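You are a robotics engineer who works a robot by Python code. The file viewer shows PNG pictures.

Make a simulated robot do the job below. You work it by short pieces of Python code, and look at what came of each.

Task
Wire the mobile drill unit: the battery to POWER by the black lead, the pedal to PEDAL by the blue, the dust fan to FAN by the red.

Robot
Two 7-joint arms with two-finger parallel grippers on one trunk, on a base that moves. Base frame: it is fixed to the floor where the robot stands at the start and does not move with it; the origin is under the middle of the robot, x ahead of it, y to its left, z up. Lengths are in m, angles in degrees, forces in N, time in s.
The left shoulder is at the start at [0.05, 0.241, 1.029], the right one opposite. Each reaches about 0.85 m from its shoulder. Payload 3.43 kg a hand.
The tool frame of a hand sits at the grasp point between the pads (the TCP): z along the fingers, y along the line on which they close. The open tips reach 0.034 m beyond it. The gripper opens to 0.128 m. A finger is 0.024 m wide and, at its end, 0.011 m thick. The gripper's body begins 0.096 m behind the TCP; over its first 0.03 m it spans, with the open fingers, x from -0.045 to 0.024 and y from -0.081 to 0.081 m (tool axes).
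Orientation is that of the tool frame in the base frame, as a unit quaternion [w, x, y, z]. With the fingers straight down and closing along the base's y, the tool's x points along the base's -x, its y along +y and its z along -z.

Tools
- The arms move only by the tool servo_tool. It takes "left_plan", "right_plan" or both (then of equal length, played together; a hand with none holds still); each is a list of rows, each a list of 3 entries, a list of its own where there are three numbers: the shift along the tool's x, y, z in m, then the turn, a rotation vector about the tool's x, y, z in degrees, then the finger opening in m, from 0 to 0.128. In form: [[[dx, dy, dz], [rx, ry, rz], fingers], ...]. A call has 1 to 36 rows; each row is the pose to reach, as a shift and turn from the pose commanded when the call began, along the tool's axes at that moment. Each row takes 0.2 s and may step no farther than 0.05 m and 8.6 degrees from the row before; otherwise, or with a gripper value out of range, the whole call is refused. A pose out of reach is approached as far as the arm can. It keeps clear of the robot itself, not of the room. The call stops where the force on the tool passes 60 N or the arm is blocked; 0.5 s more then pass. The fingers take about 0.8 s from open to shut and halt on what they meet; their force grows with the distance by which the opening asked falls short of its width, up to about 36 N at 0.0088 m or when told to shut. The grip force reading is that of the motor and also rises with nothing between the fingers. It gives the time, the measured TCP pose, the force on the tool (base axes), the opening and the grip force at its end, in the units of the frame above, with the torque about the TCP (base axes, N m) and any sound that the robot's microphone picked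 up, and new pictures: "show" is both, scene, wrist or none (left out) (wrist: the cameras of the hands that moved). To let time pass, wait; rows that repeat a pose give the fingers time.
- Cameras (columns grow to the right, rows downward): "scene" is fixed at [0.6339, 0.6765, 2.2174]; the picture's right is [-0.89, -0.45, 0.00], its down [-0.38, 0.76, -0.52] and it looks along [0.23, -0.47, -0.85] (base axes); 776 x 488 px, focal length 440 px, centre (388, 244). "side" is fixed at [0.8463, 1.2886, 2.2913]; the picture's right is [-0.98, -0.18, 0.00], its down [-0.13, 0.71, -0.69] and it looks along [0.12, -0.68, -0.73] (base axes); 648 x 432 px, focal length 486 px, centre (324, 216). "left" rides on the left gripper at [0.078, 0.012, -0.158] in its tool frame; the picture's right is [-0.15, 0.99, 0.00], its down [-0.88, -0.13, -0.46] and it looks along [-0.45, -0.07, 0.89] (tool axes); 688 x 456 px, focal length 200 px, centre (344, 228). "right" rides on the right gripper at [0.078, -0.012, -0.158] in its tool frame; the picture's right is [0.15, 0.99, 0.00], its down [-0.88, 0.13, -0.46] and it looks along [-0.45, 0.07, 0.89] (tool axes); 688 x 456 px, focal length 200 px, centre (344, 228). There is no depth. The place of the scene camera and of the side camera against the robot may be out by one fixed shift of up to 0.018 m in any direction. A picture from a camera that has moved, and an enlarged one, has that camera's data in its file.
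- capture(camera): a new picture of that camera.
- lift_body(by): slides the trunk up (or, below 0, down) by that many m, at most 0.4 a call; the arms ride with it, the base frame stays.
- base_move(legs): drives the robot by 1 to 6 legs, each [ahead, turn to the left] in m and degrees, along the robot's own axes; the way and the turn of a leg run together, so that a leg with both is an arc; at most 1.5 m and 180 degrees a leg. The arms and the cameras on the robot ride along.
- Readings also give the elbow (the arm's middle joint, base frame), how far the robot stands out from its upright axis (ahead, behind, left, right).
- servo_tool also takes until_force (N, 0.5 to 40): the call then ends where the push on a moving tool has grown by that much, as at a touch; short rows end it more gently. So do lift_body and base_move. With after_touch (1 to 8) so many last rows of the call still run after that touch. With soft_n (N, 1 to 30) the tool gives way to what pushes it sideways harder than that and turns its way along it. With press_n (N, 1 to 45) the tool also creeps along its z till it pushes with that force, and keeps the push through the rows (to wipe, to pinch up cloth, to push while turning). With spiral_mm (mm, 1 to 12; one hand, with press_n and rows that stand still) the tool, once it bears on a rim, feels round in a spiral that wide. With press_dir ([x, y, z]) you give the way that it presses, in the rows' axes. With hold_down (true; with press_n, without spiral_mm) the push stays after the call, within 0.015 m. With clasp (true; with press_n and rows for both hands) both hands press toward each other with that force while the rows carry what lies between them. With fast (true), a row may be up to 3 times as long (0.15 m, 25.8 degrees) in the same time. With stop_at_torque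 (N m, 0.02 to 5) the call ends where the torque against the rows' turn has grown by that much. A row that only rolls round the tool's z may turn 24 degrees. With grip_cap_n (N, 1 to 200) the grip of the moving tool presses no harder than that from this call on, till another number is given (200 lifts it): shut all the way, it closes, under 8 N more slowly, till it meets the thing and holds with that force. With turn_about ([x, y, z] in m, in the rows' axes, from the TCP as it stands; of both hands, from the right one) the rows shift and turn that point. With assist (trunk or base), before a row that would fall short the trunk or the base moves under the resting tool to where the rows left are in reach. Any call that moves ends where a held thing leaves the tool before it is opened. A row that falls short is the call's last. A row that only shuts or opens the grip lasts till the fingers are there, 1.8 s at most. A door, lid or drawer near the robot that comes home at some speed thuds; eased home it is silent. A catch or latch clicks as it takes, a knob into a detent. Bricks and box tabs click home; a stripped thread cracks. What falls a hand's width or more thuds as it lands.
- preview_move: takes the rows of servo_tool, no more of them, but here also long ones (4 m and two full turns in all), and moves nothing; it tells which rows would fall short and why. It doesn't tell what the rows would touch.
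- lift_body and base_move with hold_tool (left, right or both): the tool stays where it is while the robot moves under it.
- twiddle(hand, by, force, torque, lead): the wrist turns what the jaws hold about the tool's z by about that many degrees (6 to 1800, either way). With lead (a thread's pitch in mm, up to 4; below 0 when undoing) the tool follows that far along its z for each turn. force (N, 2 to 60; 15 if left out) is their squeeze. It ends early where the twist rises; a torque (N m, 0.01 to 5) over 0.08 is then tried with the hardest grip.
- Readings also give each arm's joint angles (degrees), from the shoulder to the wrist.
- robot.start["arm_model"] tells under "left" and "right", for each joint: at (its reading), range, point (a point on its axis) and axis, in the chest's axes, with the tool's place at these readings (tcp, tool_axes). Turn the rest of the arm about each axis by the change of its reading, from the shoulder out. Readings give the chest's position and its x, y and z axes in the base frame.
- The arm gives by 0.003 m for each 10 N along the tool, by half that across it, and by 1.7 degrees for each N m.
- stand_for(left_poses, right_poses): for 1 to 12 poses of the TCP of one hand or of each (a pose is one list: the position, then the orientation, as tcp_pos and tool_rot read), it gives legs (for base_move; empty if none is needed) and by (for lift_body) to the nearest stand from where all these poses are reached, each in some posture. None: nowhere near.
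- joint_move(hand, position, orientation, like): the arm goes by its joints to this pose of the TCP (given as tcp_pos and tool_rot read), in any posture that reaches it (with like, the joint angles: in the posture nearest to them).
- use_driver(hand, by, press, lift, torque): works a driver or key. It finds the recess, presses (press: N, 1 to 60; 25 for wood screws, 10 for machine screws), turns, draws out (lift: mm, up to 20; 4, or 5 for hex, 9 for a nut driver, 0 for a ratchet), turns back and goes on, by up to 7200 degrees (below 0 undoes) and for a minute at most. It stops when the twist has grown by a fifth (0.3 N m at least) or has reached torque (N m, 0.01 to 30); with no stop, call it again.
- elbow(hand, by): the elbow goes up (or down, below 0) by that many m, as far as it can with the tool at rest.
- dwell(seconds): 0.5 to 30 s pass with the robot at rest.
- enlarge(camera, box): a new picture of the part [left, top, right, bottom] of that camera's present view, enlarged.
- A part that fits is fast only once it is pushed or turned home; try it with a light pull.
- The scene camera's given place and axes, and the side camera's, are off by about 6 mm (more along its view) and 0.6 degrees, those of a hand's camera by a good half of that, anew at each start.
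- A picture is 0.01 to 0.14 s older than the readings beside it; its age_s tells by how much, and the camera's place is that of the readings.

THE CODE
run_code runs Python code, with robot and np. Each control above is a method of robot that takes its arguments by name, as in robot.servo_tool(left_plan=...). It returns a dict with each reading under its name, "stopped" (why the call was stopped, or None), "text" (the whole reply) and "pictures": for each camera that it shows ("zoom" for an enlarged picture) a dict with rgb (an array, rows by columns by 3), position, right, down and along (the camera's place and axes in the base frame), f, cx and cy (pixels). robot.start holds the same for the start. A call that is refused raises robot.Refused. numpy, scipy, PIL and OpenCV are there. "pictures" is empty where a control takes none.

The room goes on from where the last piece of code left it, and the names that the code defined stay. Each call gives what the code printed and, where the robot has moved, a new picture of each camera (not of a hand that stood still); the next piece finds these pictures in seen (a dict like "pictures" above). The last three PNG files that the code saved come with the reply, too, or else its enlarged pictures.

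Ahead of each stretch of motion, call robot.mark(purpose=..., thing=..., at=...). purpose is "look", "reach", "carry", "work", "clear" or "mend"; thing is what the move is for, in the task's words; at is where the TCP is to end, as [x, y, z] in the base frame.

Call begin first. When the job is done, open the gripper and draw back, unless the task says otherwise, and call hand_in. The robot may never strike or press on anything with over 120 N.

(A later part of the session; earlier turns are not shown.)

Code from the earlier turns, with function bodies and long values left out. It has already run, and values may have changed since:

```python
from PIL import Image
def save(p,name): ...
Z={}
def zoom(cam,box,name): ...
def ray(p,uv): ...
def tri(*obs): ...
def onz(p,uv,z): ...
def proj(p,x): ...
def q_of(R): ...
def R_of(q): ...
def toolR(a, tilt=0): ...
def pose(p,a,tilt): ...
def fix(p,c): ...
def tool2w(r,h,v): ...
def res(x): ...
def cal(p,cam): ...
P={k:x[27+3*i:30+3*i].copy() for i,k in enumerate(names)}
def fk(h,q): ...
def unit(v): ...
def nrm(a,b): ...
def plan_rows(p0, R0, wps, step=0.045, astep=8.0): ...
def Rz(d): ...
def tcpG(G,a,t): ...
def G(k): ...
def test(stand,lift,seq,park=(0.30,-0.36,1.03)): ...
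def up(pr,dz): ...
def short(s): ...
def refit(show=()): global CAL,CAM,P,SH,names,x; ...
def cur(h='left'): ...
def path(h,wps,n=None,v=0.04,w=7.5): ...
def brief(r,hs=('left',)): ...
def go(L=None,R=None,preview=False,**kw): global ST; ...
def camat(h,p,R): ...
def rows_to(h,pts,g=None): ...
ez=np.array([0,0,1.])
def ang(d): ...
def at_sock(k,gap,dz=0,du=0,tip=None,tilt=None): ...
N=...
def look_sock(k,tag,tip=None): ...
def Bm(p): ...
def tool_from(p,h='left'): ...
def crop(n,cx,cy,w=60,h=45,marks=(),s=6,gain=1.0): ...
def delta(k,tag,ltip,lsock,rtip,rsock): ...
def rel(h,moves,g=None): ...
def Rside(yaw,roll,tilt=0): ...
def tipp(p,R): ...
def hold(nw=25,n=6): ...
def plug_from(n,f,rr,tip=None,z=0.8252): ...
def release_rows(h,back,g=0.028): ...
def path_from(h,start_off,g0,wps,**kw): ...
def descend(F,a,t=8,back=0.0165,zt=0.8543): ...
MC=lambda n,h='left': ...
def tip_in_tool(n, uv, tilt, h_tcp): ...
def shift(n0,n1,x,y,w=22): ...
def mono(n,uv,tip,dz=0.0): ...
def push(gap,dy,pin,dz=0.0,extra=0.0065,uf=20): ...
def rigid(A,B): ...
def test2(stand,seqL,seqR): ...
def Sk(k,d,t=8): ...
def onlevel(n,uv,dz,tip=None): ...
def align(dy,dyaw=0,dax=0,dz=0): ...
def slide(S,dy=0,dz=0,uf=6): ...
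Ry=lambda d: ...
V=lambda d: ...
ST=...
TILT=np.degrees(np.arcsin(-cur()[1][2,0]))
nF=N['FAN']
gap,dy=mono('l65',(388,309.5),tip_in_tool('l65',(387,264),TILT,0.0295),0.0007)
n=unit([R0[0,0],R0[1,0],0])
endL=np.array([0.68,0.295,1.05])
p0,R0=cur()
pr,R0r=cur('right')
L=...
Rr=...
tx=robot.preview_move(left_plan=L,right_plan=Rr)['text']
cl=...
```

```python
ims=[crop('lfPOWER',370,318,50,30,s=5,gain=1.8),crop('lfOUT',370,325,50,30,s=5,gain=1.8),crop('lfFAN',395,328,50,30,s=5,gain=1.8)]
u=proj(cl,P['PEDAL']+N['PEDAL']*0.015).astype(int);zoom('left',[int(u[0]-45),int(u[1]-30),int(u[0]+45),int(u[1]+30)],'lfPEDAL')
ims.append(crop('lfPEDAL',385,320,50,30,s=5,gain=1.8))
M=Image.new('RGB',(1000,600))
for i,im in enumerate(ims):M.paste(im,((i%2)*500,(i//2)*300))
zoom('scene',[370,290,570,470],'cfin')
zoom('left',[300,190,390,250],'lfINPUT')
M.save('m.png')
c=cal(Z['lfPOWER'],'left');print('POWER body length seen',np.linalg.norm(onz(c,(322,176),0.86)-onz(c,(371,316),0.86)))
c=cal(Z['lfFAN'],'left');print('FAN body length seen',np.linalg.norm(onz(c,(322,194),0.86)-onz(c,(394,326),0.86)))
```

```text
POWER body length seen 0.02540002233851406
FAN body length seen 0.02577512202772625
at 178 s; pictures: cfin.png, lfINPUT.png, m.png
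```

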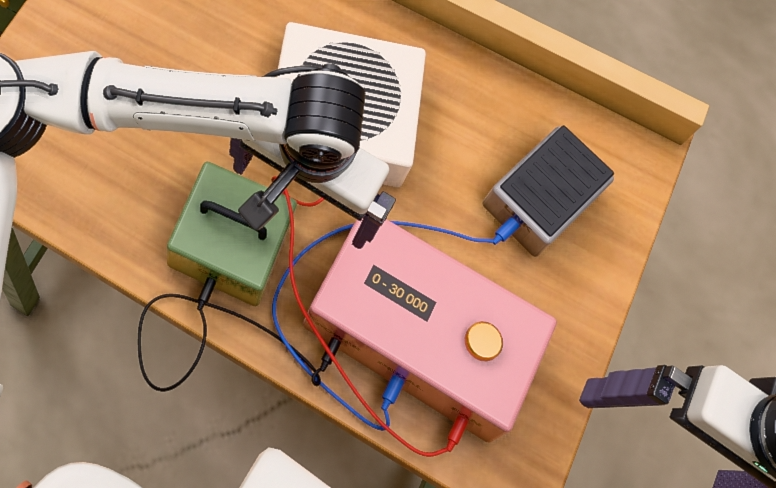

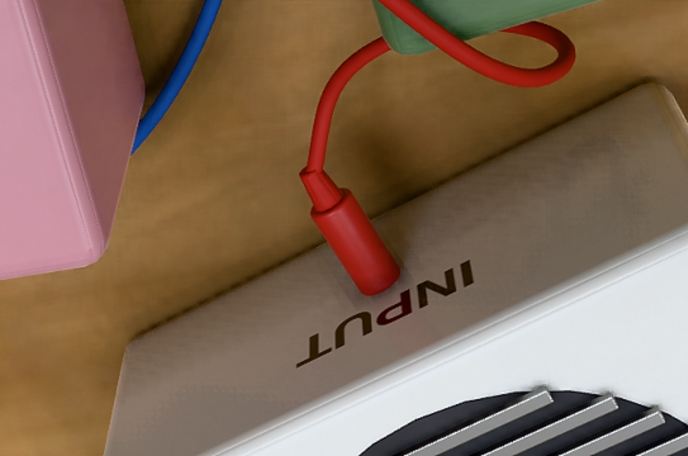

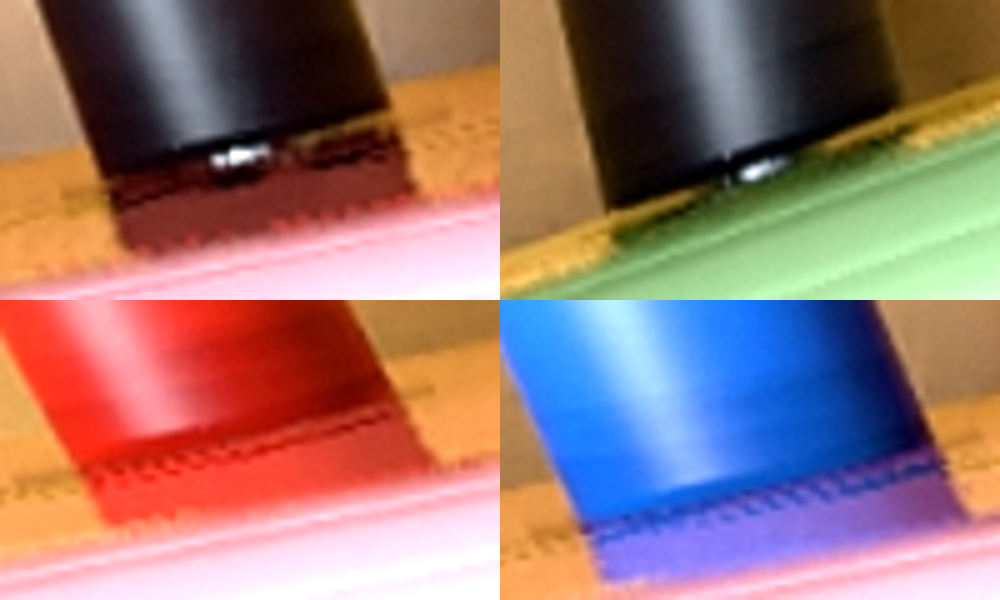

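```python
ST=robot.dwell(seconds=5);print(ST['clock'],[l for l in ST['text'].split('\n') if 'heard' in l])
cl=cal(robot.capture(camera='left')['pictures']['left'],'left')
ims=[]
for k,cx,cy in(('POWER',370,318),('OUT',370,325),('FAN',395,328),('PEDAL',385,320)):
    q=Z['lf'+k];s=q['f']/200;x0=344-q['cx']/s;y0=228-q['cy']/s
    u=proj(cl,P[k]+N[k]*0.015).astype(int);zoom('left',[int(u[0]-45),int(u[1]-30),int(u[0]+45),int(u[1]+30)],'lg'+k)
    ims.append(crop('lg'+k,cx,cy,50,30,s=5,gain=1.8))
M=Image.new('RGB',(1000,600))
for i,im in enumerate(ims):M.paste(im,((i%2)*500,(i//2)*300))
cr=cal(robot.capture(camera='right')['pictures']['right'],'right');print(cr['position'])
zoom('right',[375,125,465,185],'rg1');zoom('left',[180,85,420,215],'lgall')
M.save('m.png')
```

```text
182.9 []
[0.257  0.4433 1.2314]
at 183 s; pictures: scene, side, rg1.png, lgall.png, m.png
```

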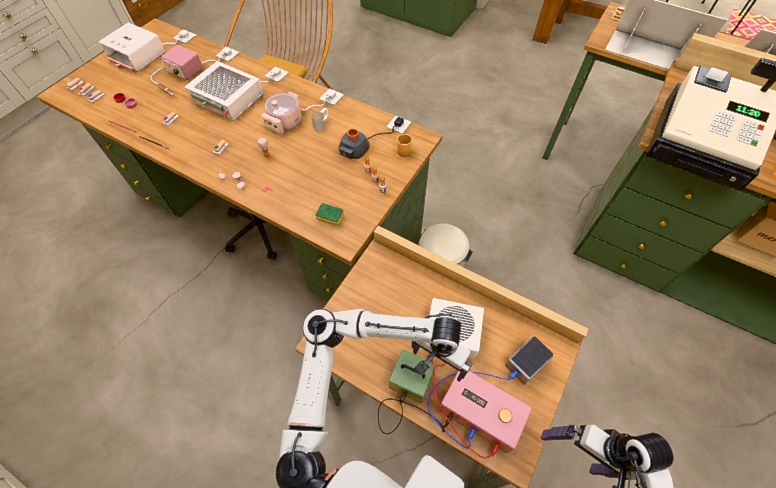

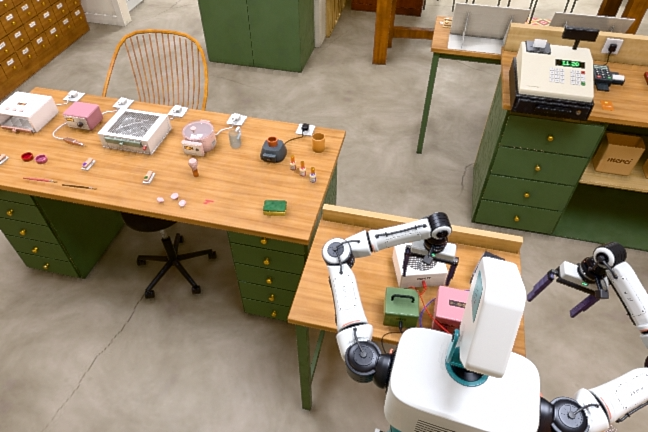

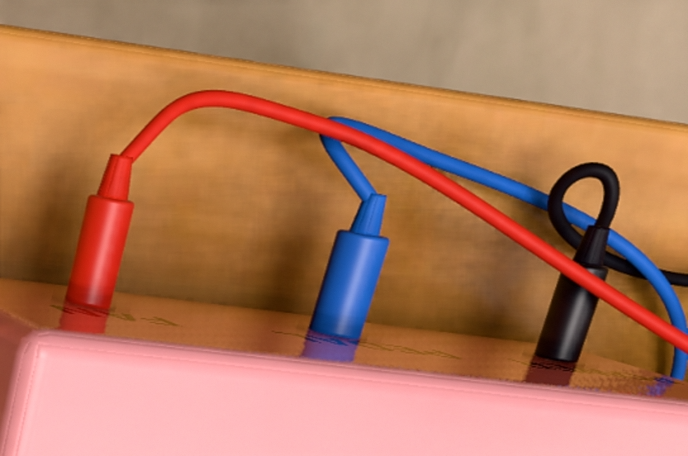

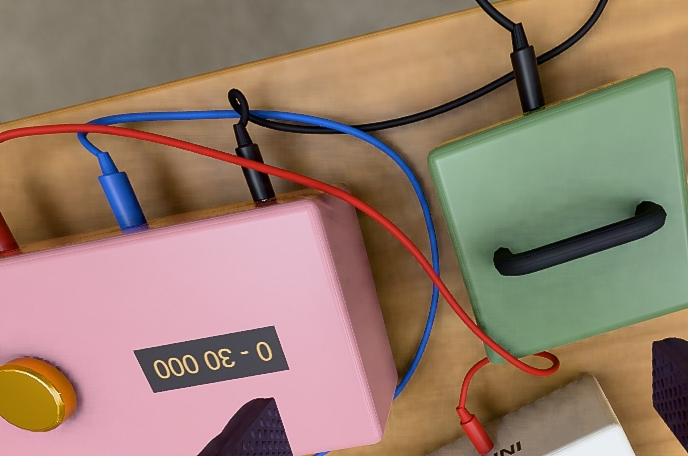

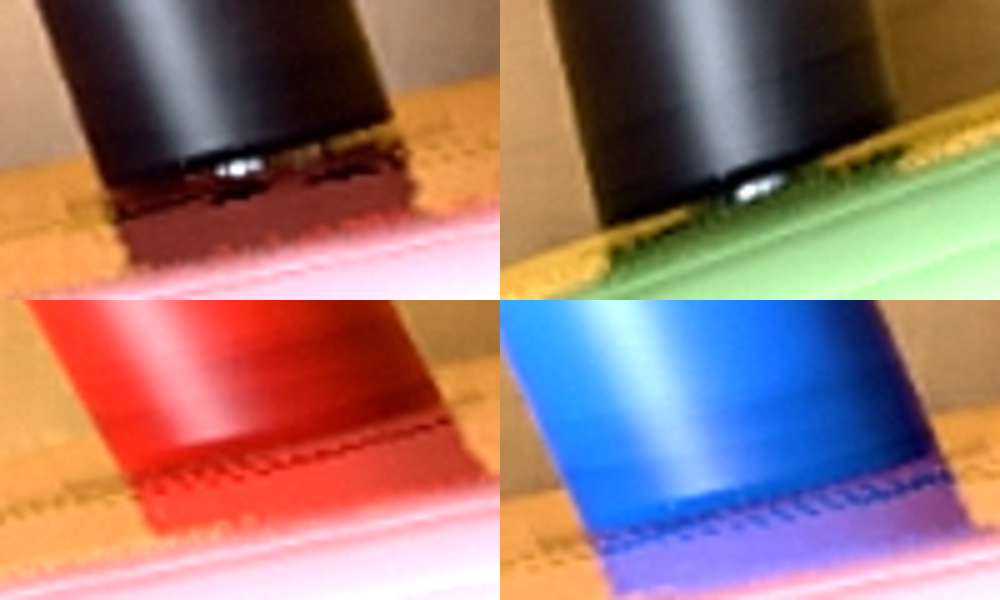

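```python
zoom('scene',[420,365,550,460],'ce1');zoom('scene',[470,305,600,387],'ce2');zoom('scene',[380,320,510,405],'ce3')
for nm,a_,b_,uvs in[('unit','c_unit','ce1',[(160,217),(538,441),(380,236)]),('pedal','c20','ce2',[(381,190),(490,290),(358,440)]),('fan','c_bat','ce3',[(584,183)]),('battery','c_bat','ce3',[(149,175),(72,352)])]:
    s=[shift(a_,b_,*uv,w=16) for uv in uvs];print(nm,[(round(np.hypot(q[0],q[1])*0.54,1),q[2]) for q in s],'mm')
print(ST['left_gripper_width'],ST['right_gripper_width'],ST['left_wrist_force'],ST['right_wrist_force'])
```

```text
unit [(np.float64(10.6), 0.92), (np.float64(5.8), 0.95), (np.float64(7.0), 0.98)] mm
pedal [(np.float64(2.9), 0.99), (np.float64(3.4), 0.98), (np.float64(2.2), 0.98)] mm
fan [(np.float64(2.2), 0.99)] mm
battery [(np.float64(2.7), 0.98), (np.float64(2.9), 0.98)] mm
0.1281 0.1276 [-0.7, 0.0, 0.8] [-0.3, -0.2, 0.1]
at 183 s; pictures: ce1.png, ce2.png, ce3.png
```

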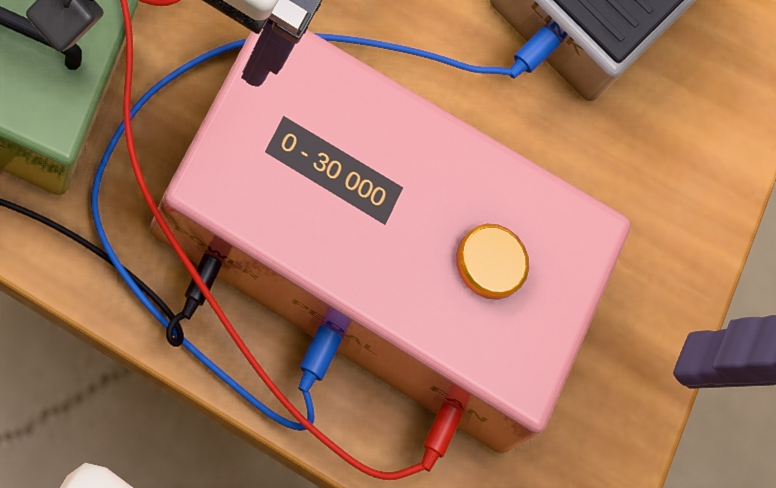

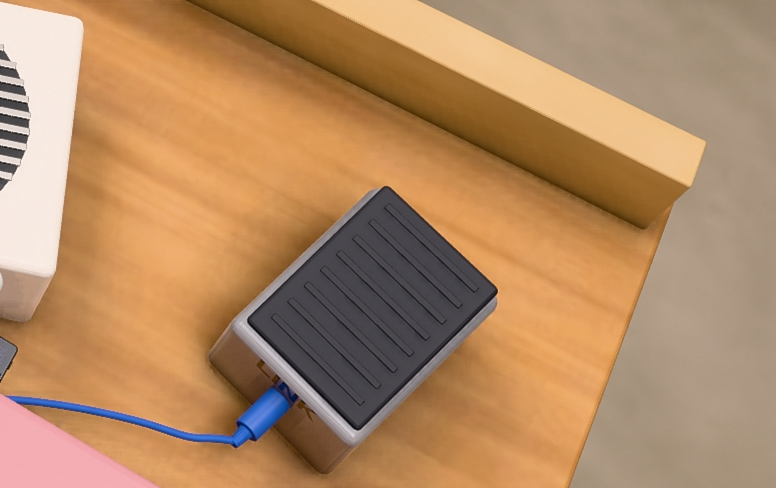

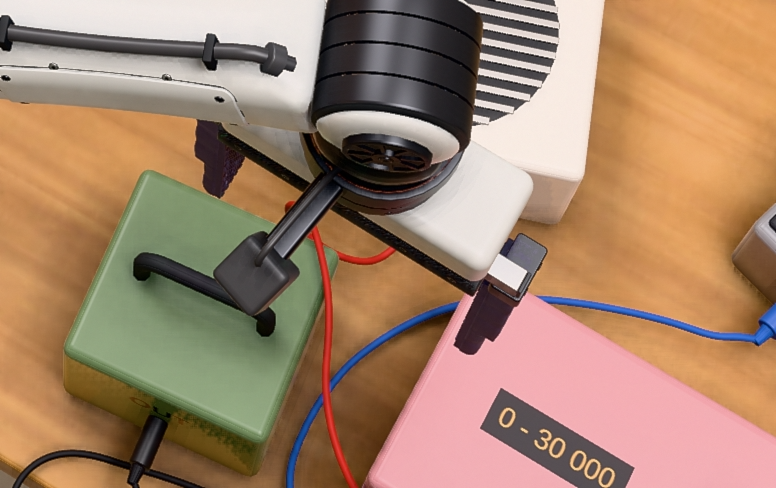

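Request:
hand_in()

```text
Handed in.
```

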